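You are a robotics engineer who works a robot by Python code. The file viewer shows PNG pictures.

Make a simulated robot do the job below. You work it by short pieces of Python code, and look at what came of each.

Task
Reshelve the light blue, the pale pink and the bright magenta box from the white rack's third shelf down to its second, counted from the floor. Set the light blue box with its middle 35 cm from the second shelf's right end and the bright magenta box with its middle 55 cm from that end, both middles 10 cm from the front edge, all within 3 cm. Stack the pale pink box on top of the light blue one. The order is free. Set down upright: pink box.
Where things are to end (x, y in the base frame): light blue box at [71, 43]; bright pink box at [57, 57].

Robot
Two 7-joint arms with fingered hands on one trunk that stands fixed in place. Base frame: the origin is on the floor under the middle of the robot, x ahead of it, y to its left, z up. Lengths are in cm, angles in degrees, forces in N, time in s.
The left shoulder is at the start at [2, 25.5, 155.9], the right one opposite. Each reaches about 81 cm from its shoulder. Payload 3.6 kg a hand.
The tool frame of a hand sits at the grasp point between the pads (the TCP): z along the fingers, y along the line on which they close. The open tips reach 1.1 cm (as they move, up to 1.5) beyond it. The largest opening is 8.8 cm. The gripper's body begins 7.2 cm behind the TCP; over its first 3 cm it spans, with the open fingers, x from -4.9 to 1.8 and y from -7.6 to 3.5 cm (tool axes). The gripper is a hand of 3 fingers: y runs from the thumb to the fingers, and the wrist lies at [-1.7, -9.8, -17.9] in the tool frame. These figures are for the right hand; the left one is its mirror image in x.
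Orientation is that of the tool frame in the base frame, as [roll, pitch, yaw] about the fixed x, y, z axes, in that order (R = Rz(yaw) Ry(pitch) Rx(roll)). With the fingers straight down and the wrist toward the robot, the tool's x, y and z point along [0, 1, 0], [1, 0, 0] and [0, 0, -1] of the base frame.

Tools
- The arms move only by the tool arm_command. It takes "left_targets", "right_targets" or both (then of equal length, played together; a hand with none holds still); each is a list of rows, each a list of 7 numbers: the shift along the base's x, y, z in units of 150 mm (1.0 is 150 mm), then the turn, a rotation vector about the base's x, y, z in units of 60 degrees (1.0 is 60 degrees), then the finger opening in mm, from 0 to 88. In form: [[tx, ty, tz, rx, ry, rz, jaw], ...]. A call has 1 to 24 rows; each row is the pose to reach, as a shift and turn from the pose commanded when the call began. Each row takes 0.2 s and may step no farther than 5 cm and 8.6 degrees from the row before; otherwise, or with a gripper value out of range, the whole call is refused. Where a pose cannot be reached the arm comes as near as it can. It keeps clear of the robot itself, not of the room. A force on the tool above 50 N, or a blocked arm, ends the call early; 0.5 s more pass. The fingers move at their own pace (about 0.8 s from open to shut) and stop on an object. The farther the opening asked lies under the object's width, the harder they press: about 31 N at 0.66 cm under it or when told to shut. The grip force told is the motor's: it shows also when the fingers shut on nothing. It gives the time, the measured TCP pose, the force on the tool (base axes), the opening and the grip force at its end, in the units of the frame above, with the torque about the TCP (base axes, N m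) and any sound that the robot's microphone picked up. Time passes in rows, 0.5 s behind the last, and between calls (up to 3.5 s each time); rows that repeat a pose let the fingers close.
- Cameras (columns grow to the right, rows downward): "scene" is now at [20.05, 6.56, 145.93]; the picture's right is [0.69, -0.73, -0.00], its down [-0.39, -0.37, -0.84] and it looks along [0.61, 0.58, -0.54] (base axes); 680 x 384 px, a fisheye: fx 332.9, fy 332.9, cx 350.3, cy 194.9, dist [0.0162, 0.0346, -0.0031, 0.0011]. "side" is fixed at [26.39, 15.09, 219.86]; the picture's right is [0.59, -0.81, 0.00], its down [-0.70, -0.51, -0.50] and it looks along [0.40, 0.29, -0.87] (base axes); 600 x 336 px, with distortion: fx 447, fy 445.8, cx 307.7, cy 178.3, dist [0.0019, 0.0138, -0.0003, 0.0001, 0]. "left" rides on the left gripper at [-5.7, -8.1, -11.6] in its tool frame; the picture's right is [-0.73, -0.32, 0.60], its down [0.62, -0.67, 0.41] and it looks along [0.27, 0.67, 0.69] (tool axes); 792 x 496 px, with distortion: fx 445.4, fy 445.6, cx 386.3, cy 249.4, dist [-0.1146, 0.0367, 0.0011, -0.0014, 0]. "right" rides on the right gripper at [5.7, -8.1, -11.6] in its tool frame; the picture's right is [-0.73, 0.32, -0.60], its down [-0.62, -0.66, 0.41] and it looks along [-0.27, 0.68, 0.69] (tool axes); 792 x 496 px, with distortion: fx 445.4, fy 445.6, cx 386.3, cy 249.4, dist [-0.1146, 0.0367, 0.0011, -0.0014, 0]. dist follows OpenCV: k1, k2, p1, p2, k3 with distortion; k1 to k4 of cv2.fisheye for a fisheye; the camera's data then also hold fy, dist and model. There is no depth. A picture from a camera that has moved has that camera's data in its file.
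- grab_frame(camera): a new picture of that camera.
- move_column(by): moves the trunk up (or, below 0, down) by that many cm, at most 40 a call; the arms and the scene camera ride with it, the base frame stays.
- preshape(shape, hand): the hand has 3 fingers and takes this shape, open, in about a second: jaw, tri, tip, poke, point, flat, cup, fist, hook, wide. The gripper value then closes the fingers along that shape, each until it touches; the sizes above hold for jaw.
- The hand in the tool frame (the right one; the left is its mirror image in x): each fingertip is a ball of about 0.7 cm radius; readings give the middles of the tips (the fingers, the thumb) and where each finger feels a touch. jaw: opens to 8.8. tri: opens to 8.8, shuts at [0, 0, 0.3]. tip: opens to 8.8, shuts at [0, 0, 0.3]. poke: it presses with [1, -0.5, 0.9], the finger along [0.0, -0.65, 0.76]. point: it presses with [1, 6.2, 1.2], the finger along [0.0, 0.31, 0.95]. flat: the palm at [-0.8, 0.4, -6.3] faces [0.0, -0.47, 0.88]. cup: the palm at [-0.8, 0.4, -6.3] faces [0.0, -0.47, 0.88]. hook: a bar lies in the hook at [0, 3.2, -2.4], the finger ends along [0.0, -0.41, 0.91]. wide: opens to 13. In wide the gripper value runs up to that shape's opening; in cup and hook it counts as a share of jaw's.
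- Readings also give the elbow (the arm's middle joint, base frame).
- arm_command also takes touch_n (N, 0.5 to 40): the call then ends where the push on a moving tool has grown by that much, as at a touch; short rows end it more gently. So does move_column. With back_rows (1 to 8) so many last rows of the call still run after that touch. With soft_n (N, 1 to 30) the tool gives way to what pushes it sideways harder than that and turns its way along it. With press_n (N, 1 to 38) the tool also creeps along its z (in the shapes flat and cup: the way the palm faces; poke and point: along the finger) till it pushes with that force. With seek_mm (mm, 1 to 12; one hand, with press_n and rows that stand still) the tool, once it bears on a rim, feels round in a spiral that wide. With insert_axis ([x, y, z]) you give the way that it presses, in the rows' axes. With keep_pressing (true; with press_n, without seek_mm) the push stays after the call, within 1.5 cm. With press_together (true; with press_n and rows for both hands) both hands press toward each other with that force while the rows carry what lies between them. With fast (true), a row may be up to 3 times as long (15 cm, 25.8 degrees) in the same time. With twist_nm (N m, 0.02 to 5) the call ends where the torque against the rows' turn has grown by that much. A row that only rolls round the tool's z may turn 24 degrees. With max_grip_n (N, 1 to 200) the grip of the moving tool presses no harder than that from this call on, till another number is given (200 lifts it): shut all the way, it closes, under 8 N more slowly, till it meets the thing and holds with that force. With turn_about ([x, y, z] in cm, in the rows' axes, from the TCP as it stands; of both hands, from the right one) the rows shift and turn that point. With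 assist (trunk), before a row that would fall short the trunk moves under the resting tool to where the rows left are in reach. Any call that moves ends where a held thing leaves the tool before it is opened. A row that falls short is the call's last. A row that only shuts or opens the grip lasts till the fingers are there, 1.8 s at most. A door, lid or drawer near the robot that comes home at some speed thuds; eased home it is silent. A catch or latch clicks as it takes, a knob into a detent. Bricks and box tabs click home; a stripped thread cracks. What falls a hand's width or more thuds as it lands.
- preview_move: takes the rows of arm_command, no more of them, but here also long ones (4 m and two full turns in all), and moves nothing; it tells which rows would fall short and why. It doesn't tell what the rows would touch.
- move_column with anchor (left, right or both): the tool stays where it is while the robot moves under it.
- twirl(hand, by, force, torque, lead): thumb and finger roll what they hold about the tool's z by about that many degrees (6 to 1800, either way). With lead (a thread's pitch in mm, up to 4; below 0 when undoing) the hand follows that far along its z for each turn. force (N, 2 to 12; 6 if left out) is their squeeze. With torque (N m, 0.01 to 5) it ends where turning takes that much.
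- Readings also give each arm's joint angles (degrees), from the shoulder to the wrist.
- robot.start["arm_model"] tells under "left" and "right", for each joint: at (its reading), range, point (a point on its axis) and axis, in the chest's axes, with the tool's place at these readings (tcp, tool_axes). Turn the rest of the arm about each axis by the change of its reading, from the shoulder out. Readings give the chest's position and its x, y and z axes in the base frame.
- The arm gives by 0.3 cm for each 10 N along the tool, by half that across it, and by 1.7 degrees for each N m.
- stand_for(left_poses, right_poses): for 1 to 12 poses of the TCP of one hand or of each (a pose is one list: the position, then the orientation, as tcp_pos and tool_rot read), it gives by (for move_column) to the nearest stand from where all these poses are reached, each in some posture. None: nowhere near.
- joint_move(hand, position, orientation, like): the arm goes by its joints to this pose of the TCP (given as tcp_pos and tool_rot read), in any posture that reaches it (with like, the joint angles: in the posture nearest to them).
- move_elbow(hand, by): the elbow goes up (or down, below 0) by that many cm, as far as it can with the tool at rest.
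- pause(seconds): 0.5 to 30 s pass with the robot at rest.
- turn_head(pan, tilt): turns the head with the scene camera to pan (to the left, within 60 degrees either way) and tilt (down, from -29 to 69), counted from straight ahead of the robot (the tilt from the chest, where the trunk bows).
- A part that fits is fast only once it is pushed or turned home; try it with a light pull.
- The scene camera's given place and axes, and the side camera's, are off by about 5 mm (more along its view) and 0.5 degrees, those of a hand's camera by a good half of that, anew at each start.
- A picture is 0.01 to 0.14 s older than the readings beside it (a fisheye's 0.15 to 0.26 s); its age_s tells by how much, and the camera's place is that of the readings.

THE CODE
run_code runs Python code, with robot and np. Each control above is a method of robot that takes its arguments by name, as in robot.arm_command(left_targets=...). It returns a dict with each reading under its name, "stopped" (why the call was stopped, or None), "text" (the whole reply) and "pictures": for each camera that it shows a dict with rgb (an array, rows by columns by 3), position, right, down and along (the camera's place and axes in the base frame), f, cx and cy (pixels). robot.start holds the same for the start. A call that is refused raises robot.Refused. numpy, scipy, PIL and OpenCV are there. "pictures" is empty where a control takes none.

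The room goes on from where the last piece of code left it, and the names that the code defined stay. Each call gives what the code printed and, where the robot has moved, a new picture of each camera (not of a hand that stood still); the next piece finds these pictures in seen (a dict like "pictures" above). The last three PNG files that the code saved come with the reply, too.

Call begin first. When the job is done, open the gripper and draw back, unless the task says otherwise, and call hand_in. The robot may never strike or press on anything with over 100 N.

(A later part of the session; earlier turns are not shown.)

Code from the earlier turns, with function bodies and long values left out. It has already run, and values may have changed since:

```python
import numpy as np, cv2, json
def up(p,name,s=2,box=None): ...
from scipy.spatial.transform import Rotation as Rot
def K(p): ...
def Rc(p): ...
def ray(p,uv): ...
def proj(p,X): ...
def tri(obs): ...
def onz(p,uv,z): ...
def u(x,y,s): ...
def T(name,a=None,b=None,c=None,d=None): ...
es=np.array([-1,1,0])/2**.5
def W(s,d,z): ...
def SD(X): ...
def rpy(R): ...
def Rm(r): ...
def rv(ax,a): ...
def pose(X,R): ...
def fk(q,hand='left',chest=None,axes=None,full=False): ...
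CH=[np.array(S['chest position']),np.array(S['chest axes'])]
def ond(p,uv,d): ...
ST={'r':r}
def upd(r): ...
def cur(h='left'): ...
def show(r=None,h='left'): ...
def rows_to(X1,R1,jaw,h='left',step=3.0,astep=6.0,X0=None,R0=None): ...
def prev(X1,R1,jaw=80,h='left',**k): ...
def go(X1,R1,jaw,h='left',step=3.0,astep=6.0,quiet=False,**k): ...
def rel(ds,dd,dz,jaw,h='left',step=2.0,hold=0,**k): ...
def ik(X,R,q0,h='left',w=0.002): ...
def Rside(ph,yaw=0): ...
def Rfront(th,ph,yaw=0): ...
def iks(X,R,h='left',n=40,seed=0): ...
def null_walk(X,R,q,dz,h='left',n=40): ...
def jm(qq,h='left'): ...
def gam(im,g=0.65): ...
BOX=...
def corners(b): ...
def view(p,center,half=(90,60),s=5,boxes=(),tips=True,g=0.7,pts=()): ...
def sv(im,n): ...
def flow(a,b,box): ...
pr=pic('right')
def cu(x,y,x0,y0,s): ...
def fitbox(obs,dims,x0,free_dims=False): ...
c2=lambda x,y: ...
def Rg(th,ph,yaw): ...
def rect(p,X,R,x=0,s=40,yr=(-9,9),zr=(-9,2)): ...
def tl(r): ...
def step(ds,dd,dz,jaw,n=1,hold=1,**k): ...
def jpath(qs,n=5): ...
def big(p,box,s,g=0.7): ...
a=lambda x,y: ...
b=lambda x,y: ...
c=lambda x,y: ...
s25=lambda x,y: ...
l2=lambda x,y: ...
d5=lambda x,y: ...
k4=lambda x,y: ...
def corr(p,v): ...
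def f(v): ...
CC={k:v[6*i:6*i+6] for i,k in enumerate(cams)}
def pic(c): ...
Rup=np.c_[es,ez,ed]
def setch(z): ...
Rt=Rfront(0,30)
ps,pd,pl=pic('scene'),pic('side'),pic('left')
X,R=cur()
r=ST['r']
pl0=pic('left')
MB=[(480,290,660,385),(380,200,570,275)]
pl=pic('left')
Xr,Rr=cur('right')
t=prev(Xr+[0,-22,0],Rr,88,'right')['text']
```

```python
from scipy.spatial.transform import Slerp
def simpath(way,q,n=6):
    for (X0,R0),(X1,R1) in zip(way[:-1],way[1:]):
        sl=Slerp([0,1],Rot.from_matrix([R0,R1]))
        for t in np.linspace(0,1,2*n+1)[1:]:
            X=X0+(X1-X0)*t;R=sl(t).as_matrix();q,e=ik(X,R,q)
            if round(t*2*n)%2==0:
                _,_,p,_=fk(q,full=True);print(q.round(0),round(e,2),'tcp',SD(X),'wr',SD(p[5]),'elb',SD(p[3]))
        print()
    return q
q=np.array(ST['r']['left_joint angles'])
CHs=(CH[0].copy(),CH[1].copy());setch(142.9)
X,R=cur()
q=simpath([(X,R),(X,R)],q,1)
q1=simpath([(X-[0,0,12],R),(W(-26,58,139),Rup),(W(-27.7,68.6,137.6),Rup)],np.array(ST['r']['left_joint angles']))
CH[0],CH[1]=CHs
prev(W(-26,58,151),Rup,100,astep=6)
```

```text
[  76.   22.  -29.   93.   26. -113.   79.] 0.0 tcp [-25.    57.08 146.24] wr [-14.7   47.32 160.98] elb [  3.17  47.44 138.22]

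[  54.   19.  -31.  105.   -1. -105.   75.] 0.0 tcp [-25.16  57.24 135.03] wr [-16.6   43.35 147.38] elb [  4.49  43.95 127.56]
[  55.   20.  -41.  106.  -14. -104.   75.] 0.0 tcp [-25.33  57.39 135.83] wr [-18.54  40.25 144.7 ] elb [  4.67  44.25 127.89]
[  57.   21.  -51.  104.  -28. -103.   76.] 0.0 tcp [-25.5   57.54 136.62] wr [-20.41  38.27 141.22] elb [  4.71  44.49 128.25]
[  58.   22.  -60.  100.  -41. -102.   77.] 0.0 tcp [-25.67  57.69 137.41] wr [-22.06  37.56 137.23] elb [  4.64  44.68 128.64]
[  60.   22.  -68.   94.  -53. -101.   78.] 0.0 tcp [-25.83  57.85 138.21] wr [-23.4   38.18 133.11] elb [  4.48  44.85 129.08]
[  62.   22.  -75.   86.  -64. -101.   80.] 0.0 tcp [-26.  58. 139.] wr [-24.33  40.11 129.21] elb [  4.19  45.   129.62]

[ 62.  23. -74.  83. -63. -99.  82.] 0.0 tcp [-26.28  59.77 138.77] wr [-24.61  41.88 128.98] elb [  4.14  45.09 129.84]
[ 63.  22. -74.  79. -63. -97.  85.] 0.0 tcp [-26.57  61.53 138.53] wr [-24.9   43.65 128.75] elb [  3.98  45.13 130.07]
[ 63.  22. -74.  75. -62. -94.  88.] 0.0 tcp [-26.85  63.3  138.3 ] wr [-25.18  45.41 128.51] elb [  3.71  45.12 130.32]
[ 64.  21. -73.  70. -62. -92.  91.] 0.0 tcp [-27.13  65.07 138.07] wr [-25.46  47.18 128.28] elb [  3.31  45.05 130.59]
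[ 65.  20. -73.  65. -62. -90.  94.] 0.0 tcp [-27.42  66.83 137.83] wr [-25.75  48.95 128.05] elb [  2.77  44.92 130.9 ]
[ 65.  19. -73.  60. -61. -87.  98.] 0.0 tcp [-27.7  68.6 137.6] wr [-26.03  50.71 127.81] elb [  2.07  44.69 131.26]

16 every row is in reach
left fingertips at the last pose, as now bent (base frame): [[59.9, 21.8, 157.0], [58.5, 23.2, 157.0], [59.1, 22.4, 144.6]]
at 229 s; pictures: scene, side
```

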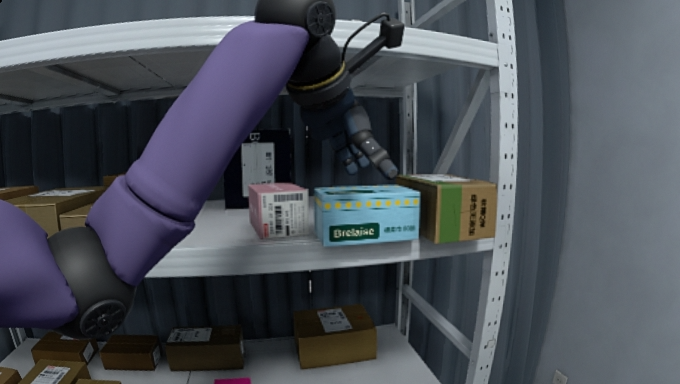

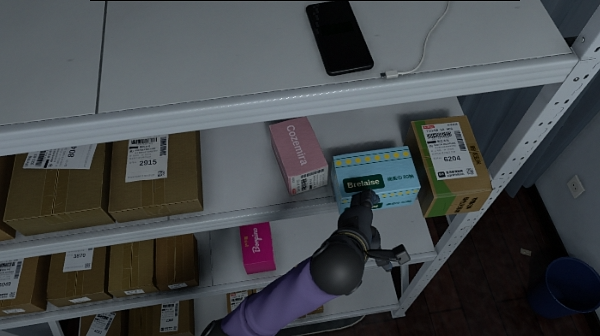

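```python
go(W(-26,58,151),Rup,102,astep=5)
r=upd(robot.move_column(by=-12));show(r)
r=upd(robot.move_elbow(hand='left',by=-4));show(r)
prev(W(-27.9,68.6,137.6),Rup,102)
```

```text
t 233.9 stop None | tcp sdz [-26.14  58.15 150.79] y [-0.01  0.    1.  ] z [ 0.  1. -0.] F sdz [ 0.   0.  -0.3] T [ 0.   -0.01  0.01] w 9.98 g 0.1
   q [61.7, 22.8, -74.2, 87.2, -64.4, -100.7, 78.7] elbow [  4.34  44.92 140.99] chest [0.41, 0.04, 154.86] tips [[-1.0, 5.87, 0.07], [1.0, 5.82, 0.03], [-0.05, -5.97, -0.21]]
   > left joints allow a turn about the tool's z of: [260.0, -110.0]
t 235.9 stop None | tcp sdz [-25.96  57.93 138.85] y [ 0. -0.  1.] z [0. 1. 0.] F sdz [-0.07 -0.49  0.1 ] T [0.01 0.   0.01] w 9.98 g 0.0
   q [42.7, 12.2, -44.4, 88.2, -87.3, -78.8, 72.8] elbow [  3.7   38.8  121.35] chest [0.84, -0.09, 142.9] tips [[-1.0, 5.87, 0.07], [1.0, 5.82, 0.03], [-0.05, -5.97, -0.21]]
t 236.9 stop None | tcp sdz [-25.94  57.95 138.77] y [-0.  0.  1.] z [0. 1. 0.] F sdz [ 0.42  0.28 -0.3 ] T [0.03 0.   0.01] w 9.98 g 0.1
   q [35.3, 2.5, -29.8, 88.2, -100.3, -65.8, 73.8] elbow [  2.26  33.46 118.77] chest [0.84, -0.14, 142.87] tips [[-1.0, 5.87, 0.07], [1.0, 5.82, 0.03], [-0.05, -5.97, -0.21]]
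4 every row is in reach
left fingertips at the last pose, as now bent (base frame): [[69.0, 28.2, 143.4], [67.6, 29.6, 143.4], [68.2, 28.7, 131.7]]
at 237 s; pictures: scene, right, left, side
```

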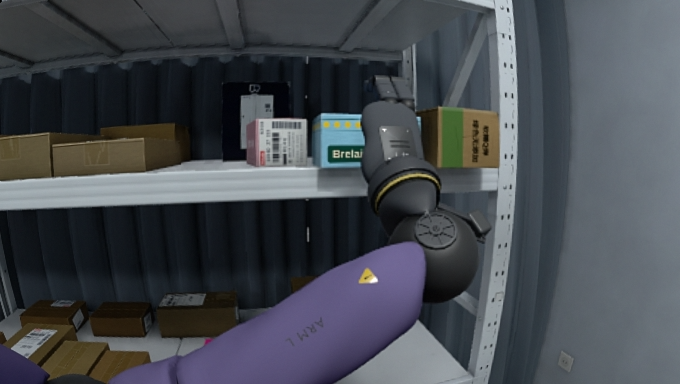

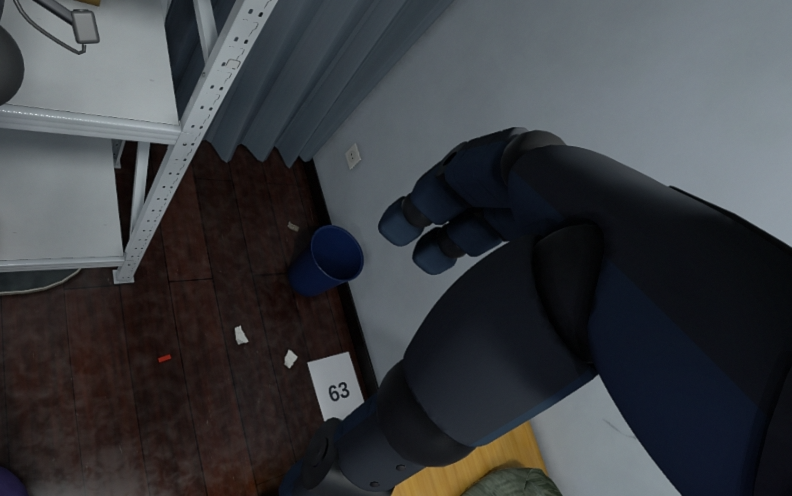

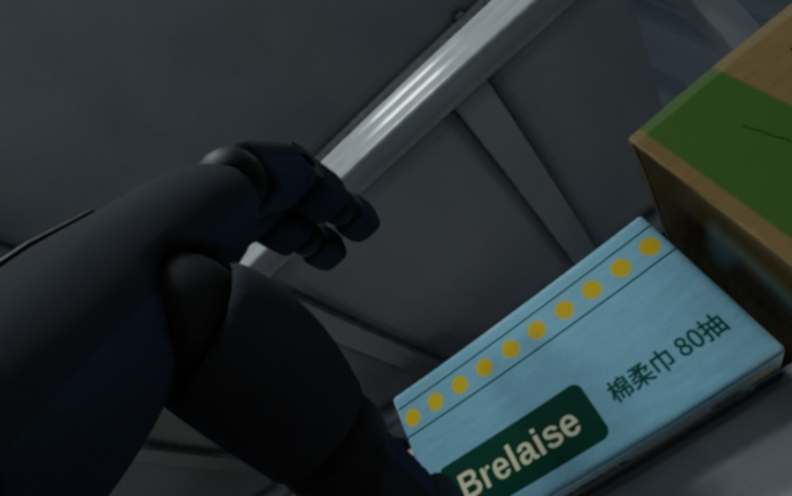

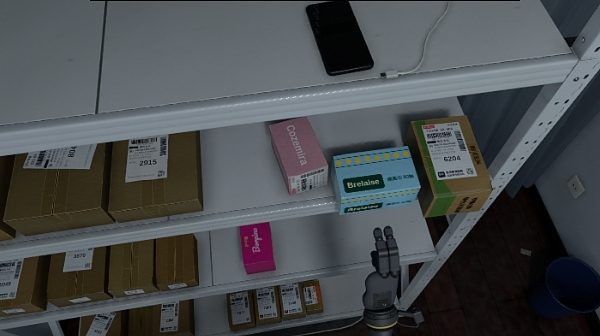

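```python
BOX['blue'].update(s=-28.0,d=71.87,l=10.0,w=16.1,h=8.0,z0=133.96)
go(W(-28.0,64.8,137.6),Rup,104,step=1.5)
ps,pd,pl=pic('scene'),pic('side'),pic('left')
sv(view(pd,W(-28,69,138),(80,55),8,[BOX['blue']]),'a.png')
sv(view(pl,W(-28,67,138),(390,240),2,[BOX['blue']],g=0.55),'b.png')
sv(view(ps,W(-28,67,136),(80,60),8,[BOX['blue']]),'c.png')
```

```text
t 238.3 stop None | tcp sdz [-27.99  65.05 137.74] y [-0. -0.  1.] z [0. 1. 0.] F sdz [-0.42 -0.42 -0.2 ] T [ 0.01 -0.01  0.04] w 10.52 g 0.1
   q [45.8, 6.9, -33.8, 69.9, -95.5, -68.7, 86.1] elbow [  0.91  38.06 122.79] chest [0.83, 0.09, 142.97] tips [[-1.02, 5.96, -0.05], [1.01, 5.88, -0.1], [0.04, -6.01, -0.32]]
   > left joints allow a turn about the tool's z of: [240.0, -70.0]
crop 295 136 8
crop 12 16 2
crop 292 93 8
at 238 s; pictures: scene, left, side, a.png, b.png, c.png
```

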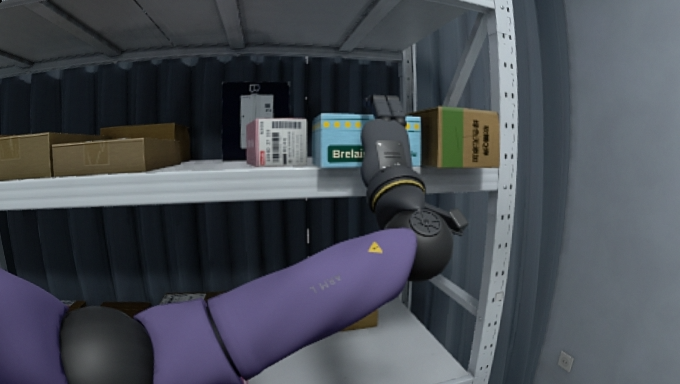

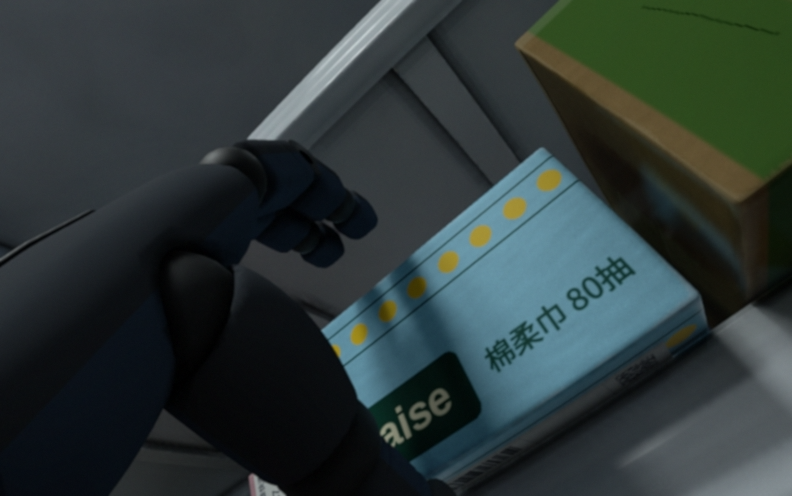

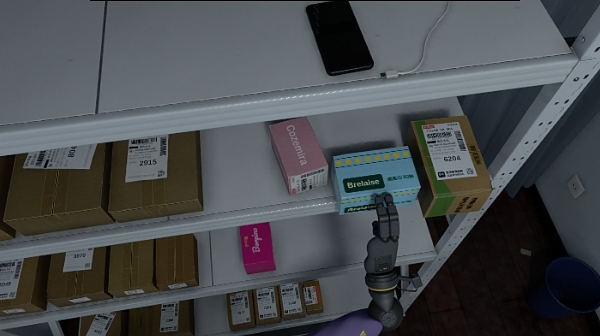

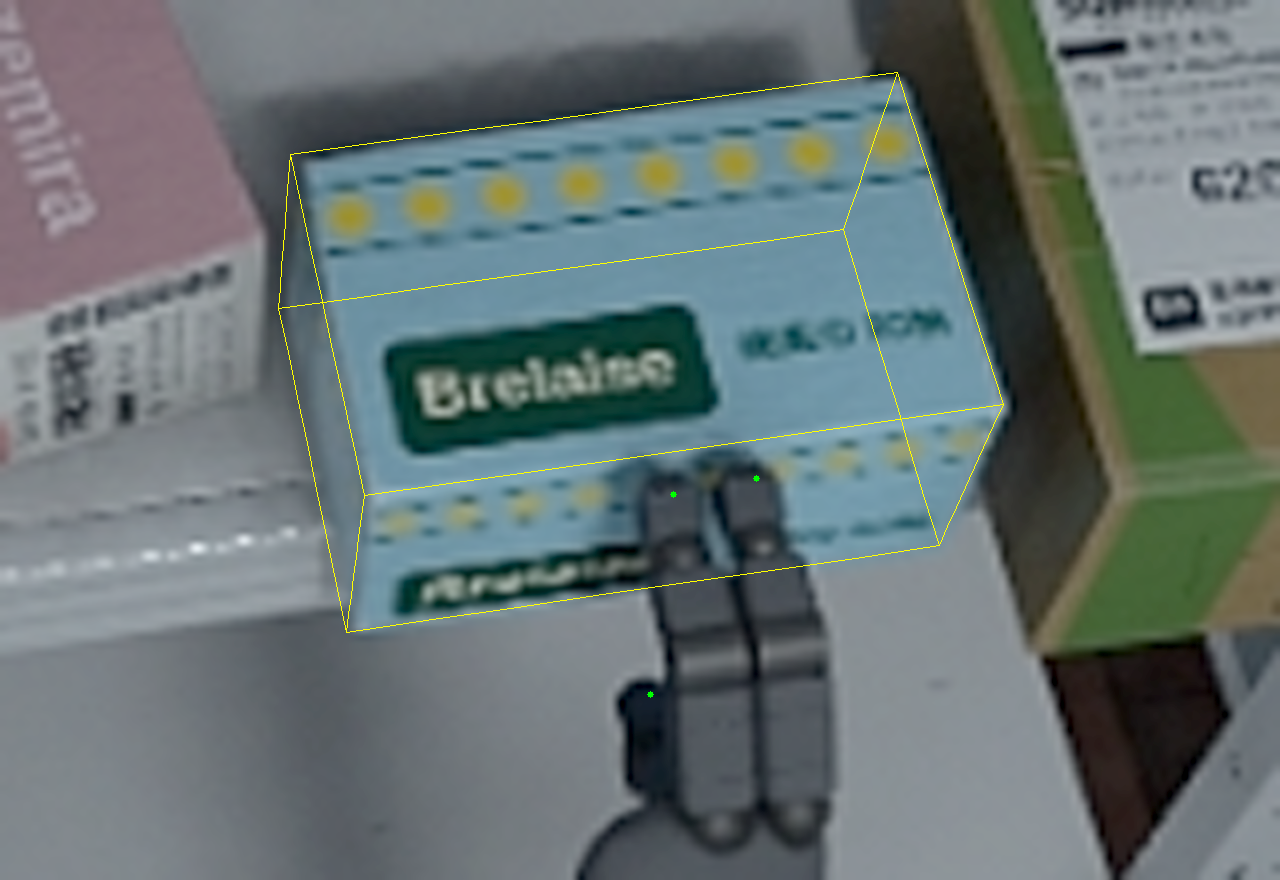

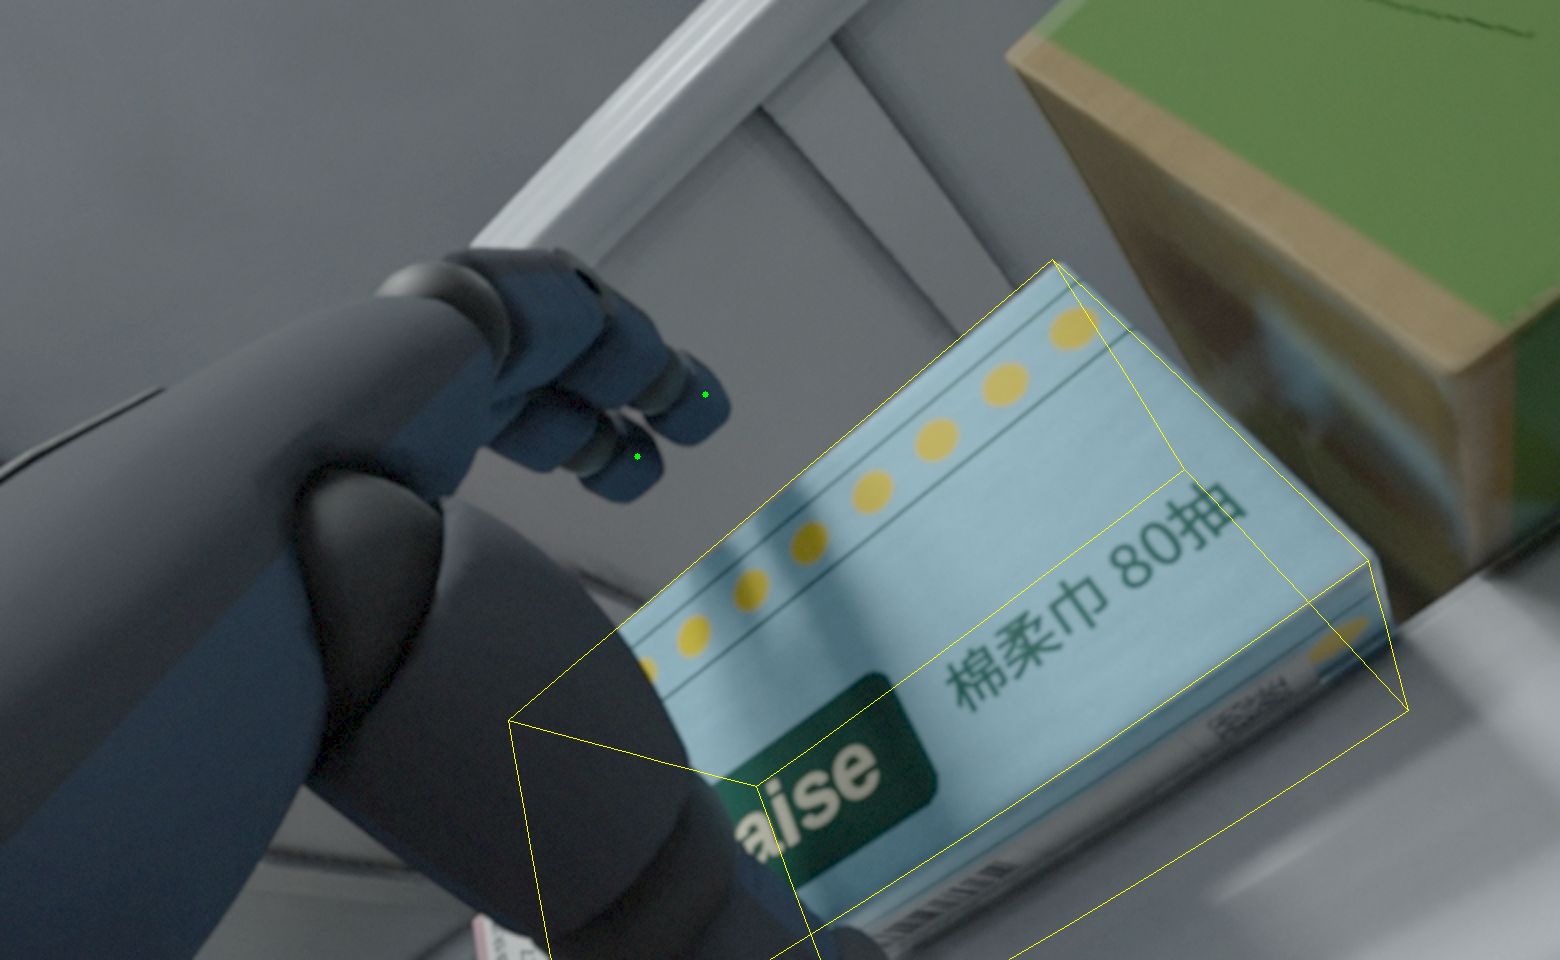

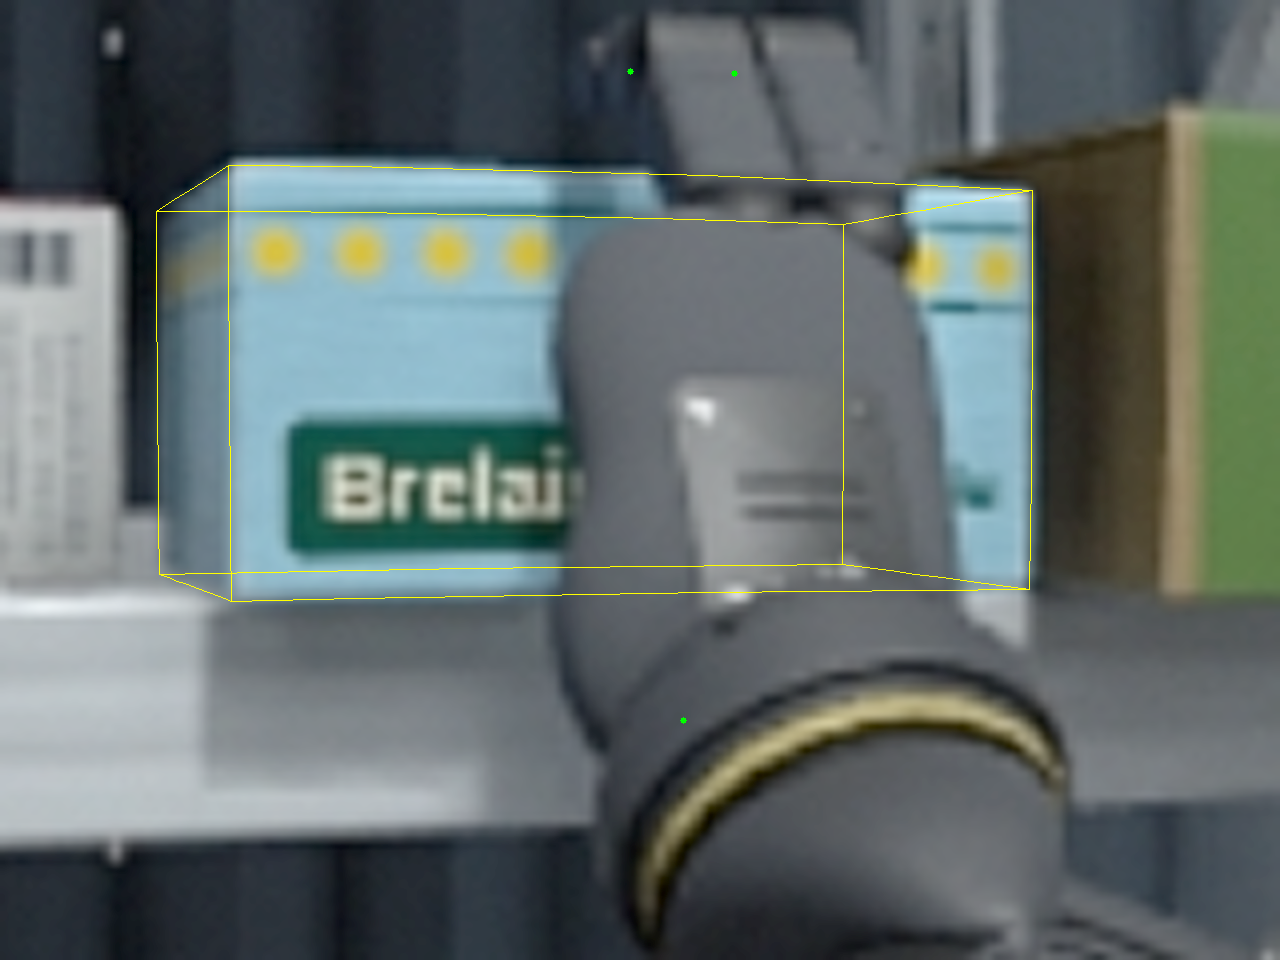

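```python
r=go(W(-28.1,68.5,137.75),Rup,104,step=0.6,touch_n=2.5)
if r['stopped'] is None:
    step(0,0,0,90,1,1,max_grip_n=20)
    r=step(0,0,0,40,1,4);show(r)
    X,R=cur();print([SD(X+R@np.array(t)) for t in r.get('left_touch',[]) if t is not None])
```

```text
t 240.0 stop None | tcp sdz [-28.14  68.48 137.59] y [-0. -0.  1.] z [-0.  1.  0.] F sdz [ 0.14 -0.28  0.3 ] T [-0.02 -0.02  0.  ] w 10.52 g 0.1
   q [49.6, 7.8, -33.4, 62.2, -95.2, -67.0, 92.1] elbow [  0.37  39.41 124.3 ] chest [0.82, 0.1, 142.97] tips [[-1.02, 5.96, -0.05], [1.01, 5.88, -0.1], [0.04, -6.01, -0.32]]
   > left joints allow a turn about the tool's z of: [220.0, -40.0]
   touch [[-0.96, 4.55, -1.24], [0.91, 4.52, -1.34], [-0.06, -3.4, -1.49]] tips [[-0.97, 4.99, 0.32], [1.06, 4.98, 0.29], [-0.05, -4.17, 0.31]] w 7.57 g 0.0 F [-0.12  0.05  0.64] z 137.64 None
   touch [[-1.04, 4.51, -1.2], [0.97, 4.58, -1.25], [-0.19, -3.5, -1.56]] tips [[-0.97, 4.99, 0.32], [1.06, 4.98, 0.29], [-0.07, -4.41, 0.29]] w 8.16 g 20.5 F [ 0.33 -0.04  0.41] z 137.61 None
t 242.9 stop None | tcp sdz [-28.13  68.45 137.61] y [ 0.   -0.01  1.  ] z [-0.01  1.    0.01] F sdz [-0.71  0.57  0.4 ] T [-0.19  0.05  0.  ] w 8.16 g 20.5
   q [49.7, 7.8, -33.5, 61.9, -95.5, -67.1, 92.4] elbow [  0.37  39.41 124.3 ] chest [0.79, 0.08, 142.97] tips [[-0.97, 4.99, 0.32], [1.06, 4.98, 0.29], [-0.07, -4.41, 0.29]]
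   > left_touch: [[-1.04, 4.51, -1.2], [0.97, 4.58, -1.25], [-0.19, -3.5, -1.56]]
   > left joints allow a turn about the tool's z of: [220.0, -40.0]
[array([-29.15,  67.21, 142.11]), array([-27.14,  67.17, 142.18]), array([-28.32,  66.91, 134.1 ])]
at 243 s; pictures: scene, left, side
```

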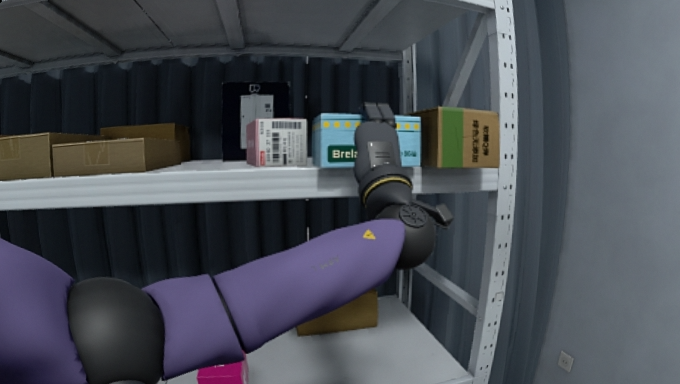

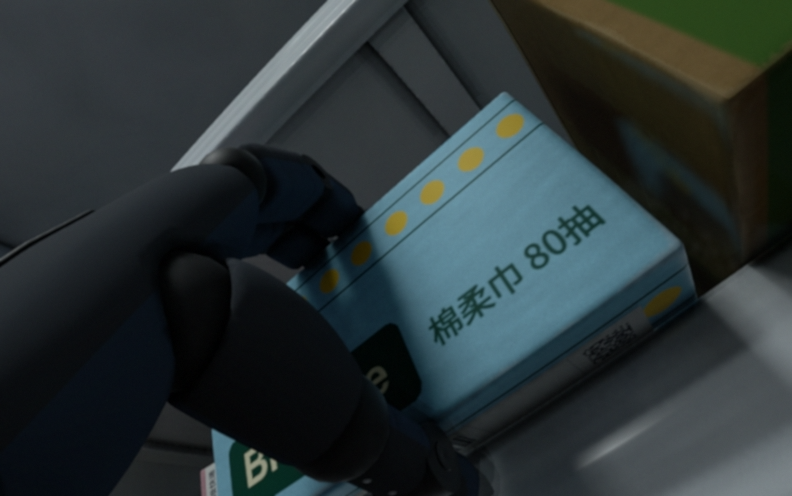

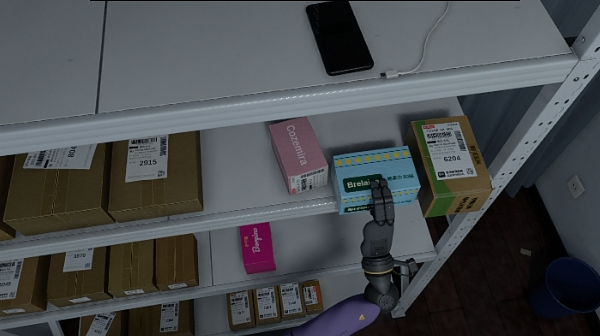

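```python
pl0=pic('left');MB=[(420,195,615,355),(440,105,535,185)]
def chk():
    pl=pic('left');print('   flow',[flow(pl0,pl,b) for b in MB])
step(0,0,0.6,40,2,2);chk()
step(0,0,0.9,40,3,2);chk()
tl(upd(robot.pause(seconds=4)));chk();print(SD(ST['r']['left_ft_torque']))
rows=[]
for k in range(3):
    for v in (W(0,0,1.8),W(0,0,0),W(0,-1.5,0.5),W(0,0,0.5),W(0.6,0,0.5),W(0,0,0)):
        rows.append([float(a) for a in v/15]+[0,0,0,40])
r=upd(robot.arm_command(left_targets=rows));tl(r);chk()
```

```text
touch [[-1.04, 4.42, -1.21], [1.0, 4.39, -1.11], [-0.07, -3.59, -1.5]] tips [[-0.98, 4.91, 0.43], [1.05, 4.88, 0.44], [0.06, -4.5, 0.27]] w 8.12 g 20.0 F [ 0.08  0.01 -2.61] z 138.1 None
   flow [(2, 3, 1.0), (2, 3, 1.0)]
   touch [[-0.92, 4.34, -1.05], [0.95, 4.4, -1.07], [-0.12, -3.6, -1.64]] tips [[-0.99, 4.8, 0.49], [1.05, 4.72, 0.39], [0.04, -4.53, 0.31]] w 8.11 g 20.2 F [ 0.3   0.59 -2.5 ] z 139.0 None
   flow [(2, 6, 0.98), (4, 5, 1.0)]
   touch [[-1.06, 4.32, -1.11], [0.95, 4.27, -1.14], [-0.09, -3.68, -1.55]] tips [[-0.99, 4.8, 0.49], [1.05, 4.72, 0.39], [0.01, -4.81, 0.2]] w 8.23 g 20.1 F [ 0.01 -0.13 -2.52] z 138.98 None
   flow [(4, 6, 0.99), (4, 5, 1.0)]
[ 0.06 -0.01  0.  ]
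   touch [[-1.03, 4.3, -1.1], [0.96, 4.35, -1.08], [-0.11, -3.64, -1.45]] tips [[-0.99, 4.8, 0.49], [1.05, 4.72, 0.39], [0.01, -4.81, 0.2]] w 8.22 g 19.8 F [ 0.35  0.35 -3.  ] z 139.06 None
   flow [(5, 8, 0.98), (6, 6, 1.0)]
at 253 s; pictures: scene, left, side
```

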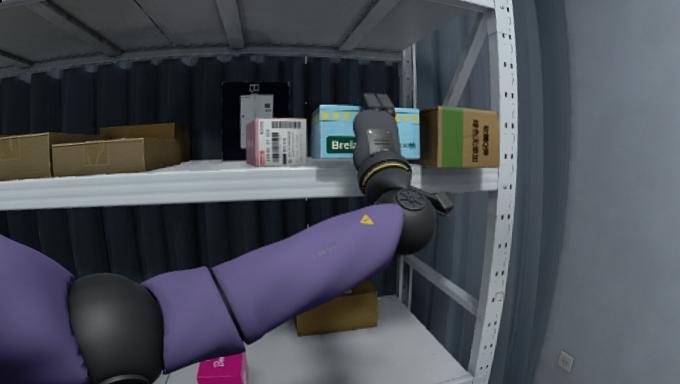

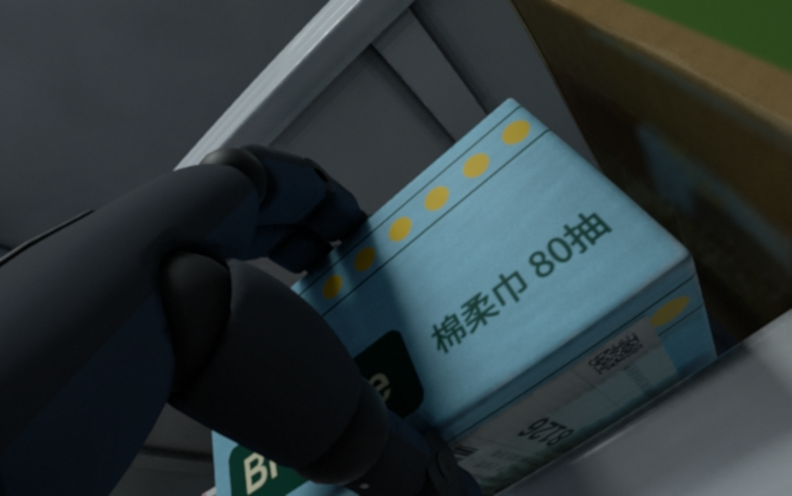

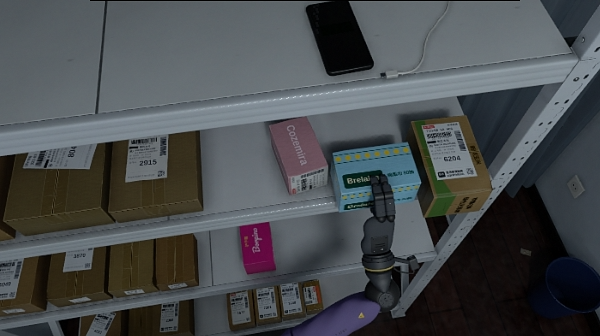

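```python
def Rupp(a): return rv(es,-a)@Rup
print(SD(Rupp(35)[:,2]))
CHs=(CH[0].copy(),CH[1].copy())
q=np.array(ST['r']['left_joint angles']);X,R=cur()
q=simpath([(X,R),(W(-27,65,141.5),Rupp(20)),(W(-24,57,143),Rupp(35))],q,2)
for cz in (130,118,107.1):
    setch(cz);X=W(-24,57,143-(142.9-cz));q=simpath([(X,Rupp(35)),(X,Rupp(35))],q,1)
q=simpath([(X,Rupp(35)),(W(-20,57,94),Rupp(35)),(W(-20,65,92.5),Rupp(20)),(W(-20,68.5,90),Rup)],q,2)
CH[0],CH[1]=CHs
prev(W(-24,57,143),Rupp(35),40);chk();tl(ST['r'])
```

```text
[0.   0.82 0.57]
[  50.   10.  -37.   62. -102.  -70.   96.] 0.0 tcp [-27.47  66.7  140.28] wr [-25.78  50.77 127.56] elb [  1.05  40.26 124.79]
[  51.   12.  -42.   60. -109.  -75.  101.] 0.0 tcp [-27.   65.  141.5] wr [-25.33  51.54 126.19] elb [  1.61  41.01 125.19]

[  48.   16.  -44.   68. -114.  -78.   99.] 0.0 tcp [-25.5   61.   142.25] wr [-23.83  49.65 125.31] elb [  3.81  41.2  123.82]
[  45.   19.  -46.   75. -120.  -80.   96.] 0.0 tcp [-24.  57. 143.] wr [-22.33  47.96 124.72] elb [  5.82  41.48 122.98]

[  46.   20.  -46.   79. -120.  -79.   94.] 0.0 tcp [-24.   57.  130.1] wr [-22.33  47.96 111.82] elb [  5.93  42.22 109.37]

[  45.   22.  -45.   88. -120.  -77.   90.] 0.0 tcp [-24.   57.  118.1] wr [-22.33  47.96  99.82] elb [ 6.07 43.97 95.88]

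[  45.   24.  -43.   97. -121.  -75.   86.] 0.0 tcp [-24.   57.  107.2] wr [-22.33  47.96  88.92] elb [ 6.02 45.62 83.59]

[  40.   26.  -45.   93. -125.  -84.   92.] 0.0 tcp [-22.   57.  100.6] wr [-20.33  47.96  82.32] elb [ 8.39 44.34 82.18]
[  36.   26.  -47.   85. -127.  -93.   98.] 0.0 tcp [-20.  57.  94.] wr [-18.33  47.96  75.72] elb [ 9.67 42.92 81.05]

[  36.   26.  -44.   83. -120.  -90.  101.] 0.0 tcp [-20.    61.    93.25] wr [-18.33  49.65  76.31] elb [ 9.44 43.14 81.22]
[  37.   26.  -42.   82. -113.  -86.  103.] 0.0 tcp [-20.   65.   92.5] wr [-18.33  51.54  77.19] elb [ 9.14 43.5  81.49]

[  35.   25.  -39.   85. -104.  -81.  100.] 0.0 tcp [-20.    66.75  91.25] wr [-18.33  50.83  78.51] elb [ 9.39 42.9  81.05]
[ 34.  24. -36.  89. -95. -77.  95.] 0.0 tcp [-20.   68.5  90. ] wr [-18.33  50.61  80.21] elb [ 9.43 42.44 80.74]

6 every row is in reach
left fingertips at the last pose, as now bent (base frame): [[56.4, 20.8, 147.2], [55.0, 22.2, 147.2], [59.5, 25.3, 139.3]]
   flow [(5, 8, 0.98), (6, 6, 1.0)]
   touch [[-1.03, 4.3, -1.1], [0.96, 4.35, -1.08], [-0.11, -3.64, -1.45]] tips [[-0.99, 4.8, 0.49], [1.05, 4.72, 0.39], [0.01, -4.81, 0.2]] w 8.22 g 19.8 F [ 0.35  0.35 -3.  ] z 139.06 None
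at 253 s; pictures: scene, side
```

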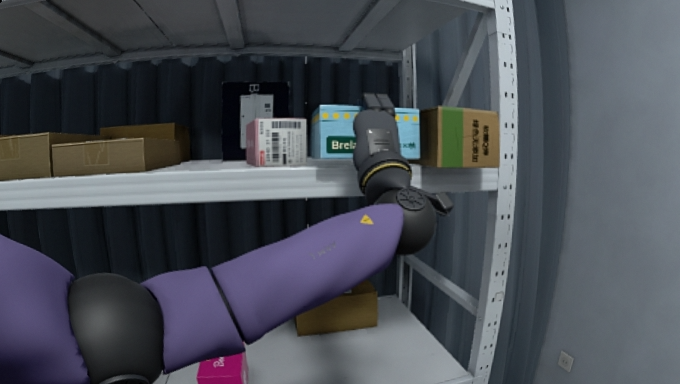

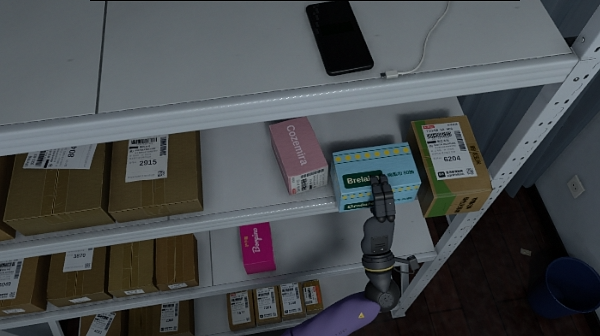

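```python
r=go(W(-28.0,65,141.5),Rupp(20),40,step=0.8,astep=2.5);chk()
if r['stopped'] is None:
    r=go(W(-24,56,143),Rupp(35),40,step=1.0,astep=2.5);chk()
```

```text
t 255.2 stop None | tcp sdz [-28.23  64.91 141.39] y [ 0.   -0.34  0.94] z [-0.    0.94  0.34] F sdz [ 0.28 -0.57 -3.1 ] T [ 0.07 -0.03  0.01] w 8.11 g 20.6
   q [53.0, 10.5, -42.1, 56.9, -109.7, -75.4, 102.5] elbow [  0.58  40.55 125.55] chest [0.86, 0.1, 142.97] tips [[-0.95, 4.67, 0.4], [1.05, 4.72, 0.39], [-0.01, -4.72, 0.26]]
   > left_touch: [[-1.03, 4.28, -1.1], [1.05, 4.31, -1.11], [-0.13, -3.7, -1.64]]
   > left joints allow a turn about the tool's z of: [240.0, -30.0]
   flow [(5, 5, 0.94), (-9, -10, 0.79)]
t 257.7 stop None | tcp sdz [-23.96  56.12 143.15] y [-0.   -0.58  0.82] z [-0.    0.82  0.57] F sdz [ 0.28  0.42 -1.6 ] T [ 0.08  0.   -0.02] w 8.13 g 20.0
   q [44.6, 19.5, -47.0, 78.5, -119.1, -79.1, 93.8] elbow [  6.52  41.31 122.8 ] chest [0.82, 0.12, 142.97] tips [[-1.1, 4.86, 0.36], [1.05, 4.72, 0.39], [-0.01, -4.72, 0.26]]
   > left_touch: [[-0.94, 4.25, -1.09], [1.02, 4.29, -1.07], [-0.07, -3.62, -1.62]]
   > left joints allow a turn about the tool's z of: [60.0, -80.0]
   flow [(4, 7, 0.83), (7, 3, 0.8)]
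at 258 s; pictures: scene, left, side
```

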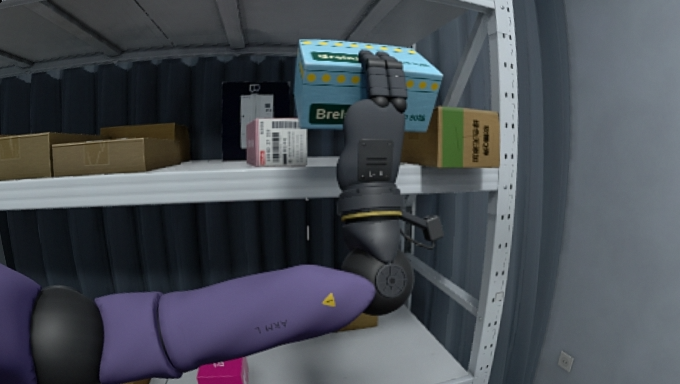

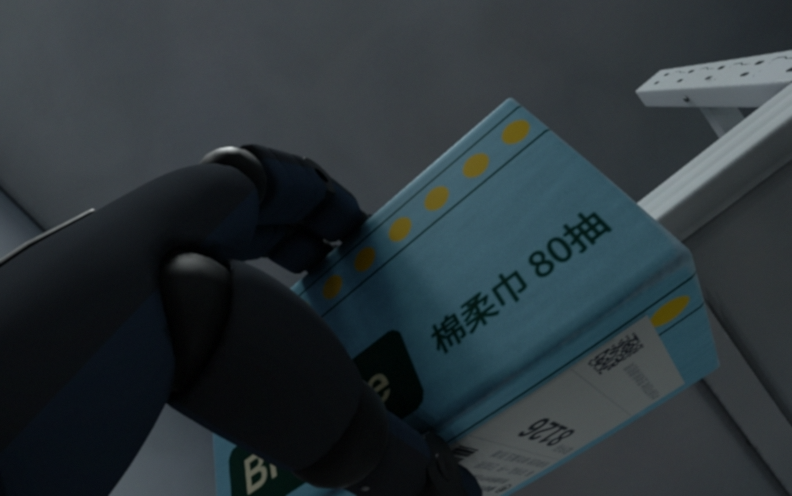

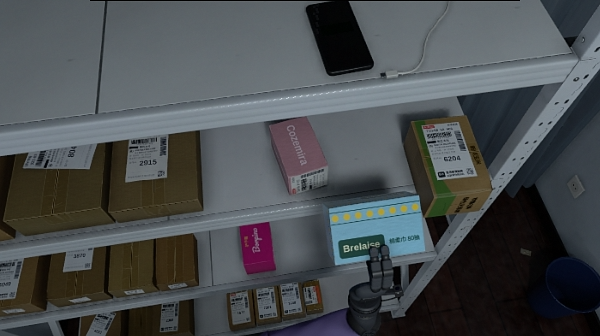

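```python
pl0=pic('left');MB=[(425,200,615,355),(515,330,660,450)]
r=upd(robot.move_column(by=-18));show(r);chk()
if r['stopped'] is None:
    r=upd(robot.move_column(by=-18));show(r);chk()
    prev(W(-20,57,95),Rupp(35),40)
```

```text
t 260.4 stop None | tcp sdz [-23.8   56.14 125.3 ] y [-0.   -0.58  0.82] z [-0.    0.82  0.57] F sdz [-0.71  1.13 -2.8 ] T [0.06 0.01 0.01] w 8.14 g 19.4
   q [45.5, 22.2, -48.0, 85.3, -117.9, -79.1, 90.0] elbow [  6.72  43.15 104.21] chest [2.95, 0.01, 125.19] tips [[-1.1, 4.86, 0.36], [1.05, 4.72, 0.39], [-0.01, -4.72, 0.26]]
   > left_touch: [[-1.0, 4.25, -1.08], [1.02, 4.3, -1.07], [-0.11, -3.64, -1.56]]
   flow [(0, -1, 0.99), (40, 26, 0.51)]
t 263.2 stop None | tcp sdz [-23.71  56.01 107.11] y [-0.   -0.57  0.82] z [-0.    0.82  0.57] F sdz [ 0.78  0.64 -3.2 ] T [0.04 0.   0.01] w 8.14 g 20.0
   q [45.7, 25.7, -45.0, 100.9, -119.3, -75.6, 82.8] elbow [ 6.39 45.81 83.38] chest [8.55, 0.02, 106.98] tips [[-1.1, 4.86, 0.36], [1.05, 4.72, 0.39], [-0.01, -4.72, 0.26]]
   > left_touch: [[-1.02, 4.17, -1.09], [0.99, 4.27, -1.18], [-0.07, -3.71, -1.6]]
   flow [(0, -1, 0.97), (1, -1, 0.97)]
5 every row is in reach
left fingertips at the last pose, as now bent (base frame): [[53.6, 23.6, 99.2], [52.2, 25.0, 99.2], [56.7, 28.1, 91.3]]
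at 263 s; pictures: scene, right, left, side
```

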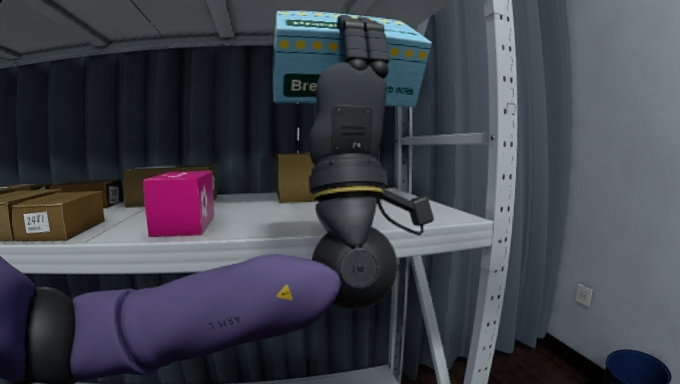

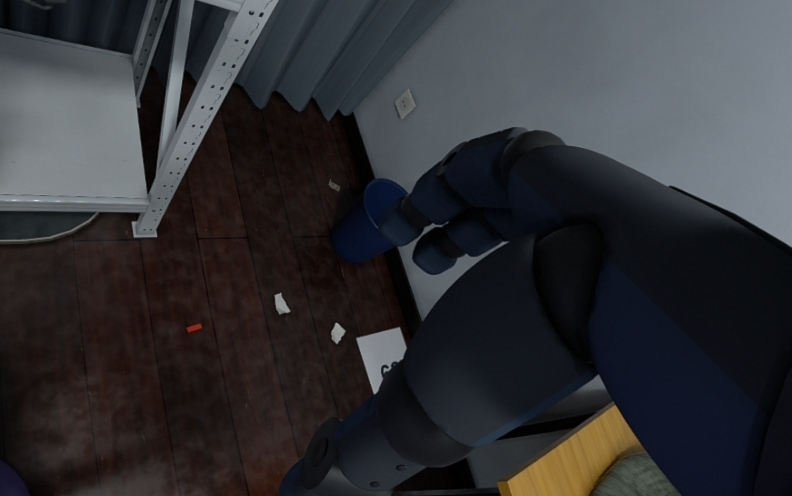

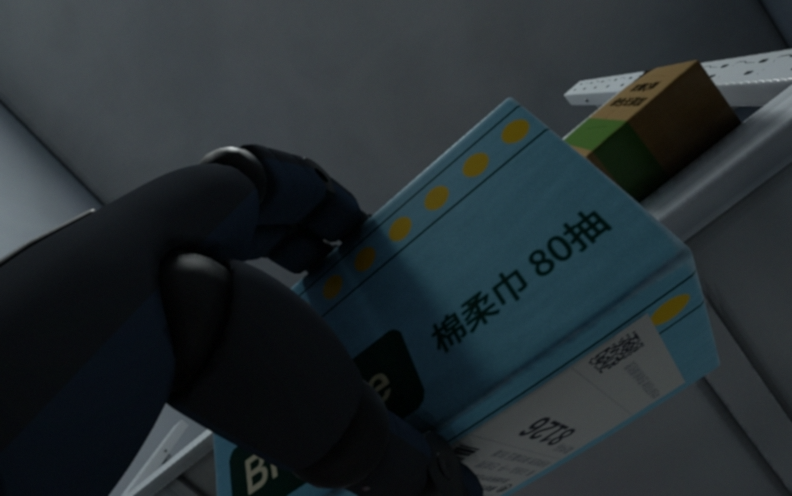

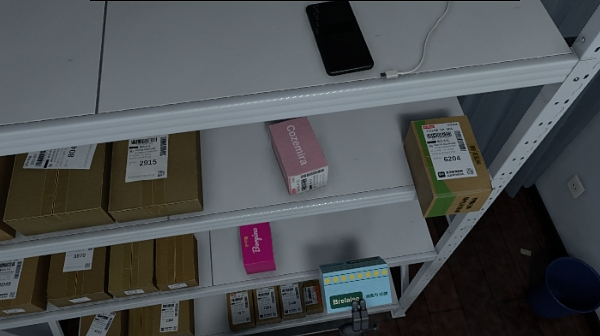

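```python
prc=corr(pr,CC['right']);print([SD(onz(prc,cu(x,y,174,4,5),80.52))[:2] for x,y in ((0,368),(420,452),(848,537))], SD(onz(prc,cu(903,405,174,4,5),85.6)))
r=go(W(-20,60,98),Rupp(32),40,step=1.0,astep=2.5);chk()
if r['stopped'] is None: r=go(W(-20,65,93.5),Rupp(20),40,step=0.9,astep=2.5);chk()
if r['stopped'] is None: r=go(W(-20,68.4,91.0),Rupp(0),40,step=0.6,astep=2.0);chk()
ps,pd=pic('scene'),pic('side')
b2=dict(BOX['blue']);b2.update(s=-20,d=71.8,z0=91-3.67)
sv(view(ps,W(-20,69,89),(100,60),7,[b2]),'a.png')
sv(view(pd,W(-20,72,89),(60,40),10,[b2]),'b.png')
```

```text
[array([-28.07,  70.1 ]), array([-39.84,  69.92]), array([-55.19,  69.92])] [-54.38  71.12  85.6 ]
t 266.5 stop None | tcp sdz [-20.    60.15  98.08] y [-0.   -0.53  0.85] z [0.01 0.85 0.53] F sdz [ 0.42  0.14 -2.5 ] T [ 0.11  0.03 -0.01] w 8.11 g 20.4
   q [38.8, 29.3, -45.0, 91.2, -120.4, -87.1, 95.1] elbow [ 9.88 44.71 82.18] chest [8.58, 0.04, 106.96] tips [[-1.05, 4.63, 0.37], [0.96, 4.75, 0.43], [-0.01, -4.72, 0.26]]
   > left_touch: [[-0.94, 4.24, -1.15], [0.96, 4.2, -0.99], [-0.14, -3.69, -1.6]]
   > left joints allow a turn about the tool's z of: [240.0, -90.0]
   flow [(1, 0, 0.96), (1, 0, 0.94)]
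t 268.6 stop None | tcp sdz [-20.38  64.81  93.42] y [-0.   -0.34  0.94] z [-0.01  0.94  0.34] F sdz [-0.14  0.14 -2.7 ] T [ 0.08  0.01 -0.01] w 8.11 g 19.9
   q [37.7, 27.3, -42.7, 85.2, -111.2, -85.3, 100.5] elbow [ 9.84 44.22 81.65] chest [8.58, 0.05, 106.97] tips [[-1.05, 4.63, 0.37], [0.96, 4.75, 0.43], [-0.01, -4.72, 0.26]]
   > left_touch: [[-0.99, 4.18, -1.1], [1.01, 4.16, -1.13], [-0.05, -3.67, -1.57]]
   > left joints allow a turn about the tool's z of: [250.0, -80.0]
   flow [(1, 0, 0.98), (1, 1, 0.81)]
t 271.1 stop None | tcp sdz [-19.91  68.46  91.02] y [-0. -0.  1.] z [0.01 1.   0.  ] F sdz [ 0.   -0.85 -1.7 ] T [ 0.12 -0.01 -0.01] w 8.11 g 20.3
   q [34.8, 25.5, -35.9, 92.3, -93.5, -77.4, 91.8] elbow [ 9.81 42.91 80.94] chest [8.58, 0.04, 106.97] tips [[-1.05, 4.63, 0.37], [0.96, 4.75, 0.43], [-0.01, -4.72, 0.26]]
   > left_touch: [[-0.97, 4.19, -1.1], [1.0, 4.22, -1.06], [-0.14, -3.77, -1.61]]
   > left joints allow a turn about the tool's z of: [260.0, -110.0]
   flow [(1, 1, 0.9), (9, 5, 0.54)]
crop 203 154 7
crop 266 221 10
at 271 s; pictures: scene, left, side, a.png, b.png
```

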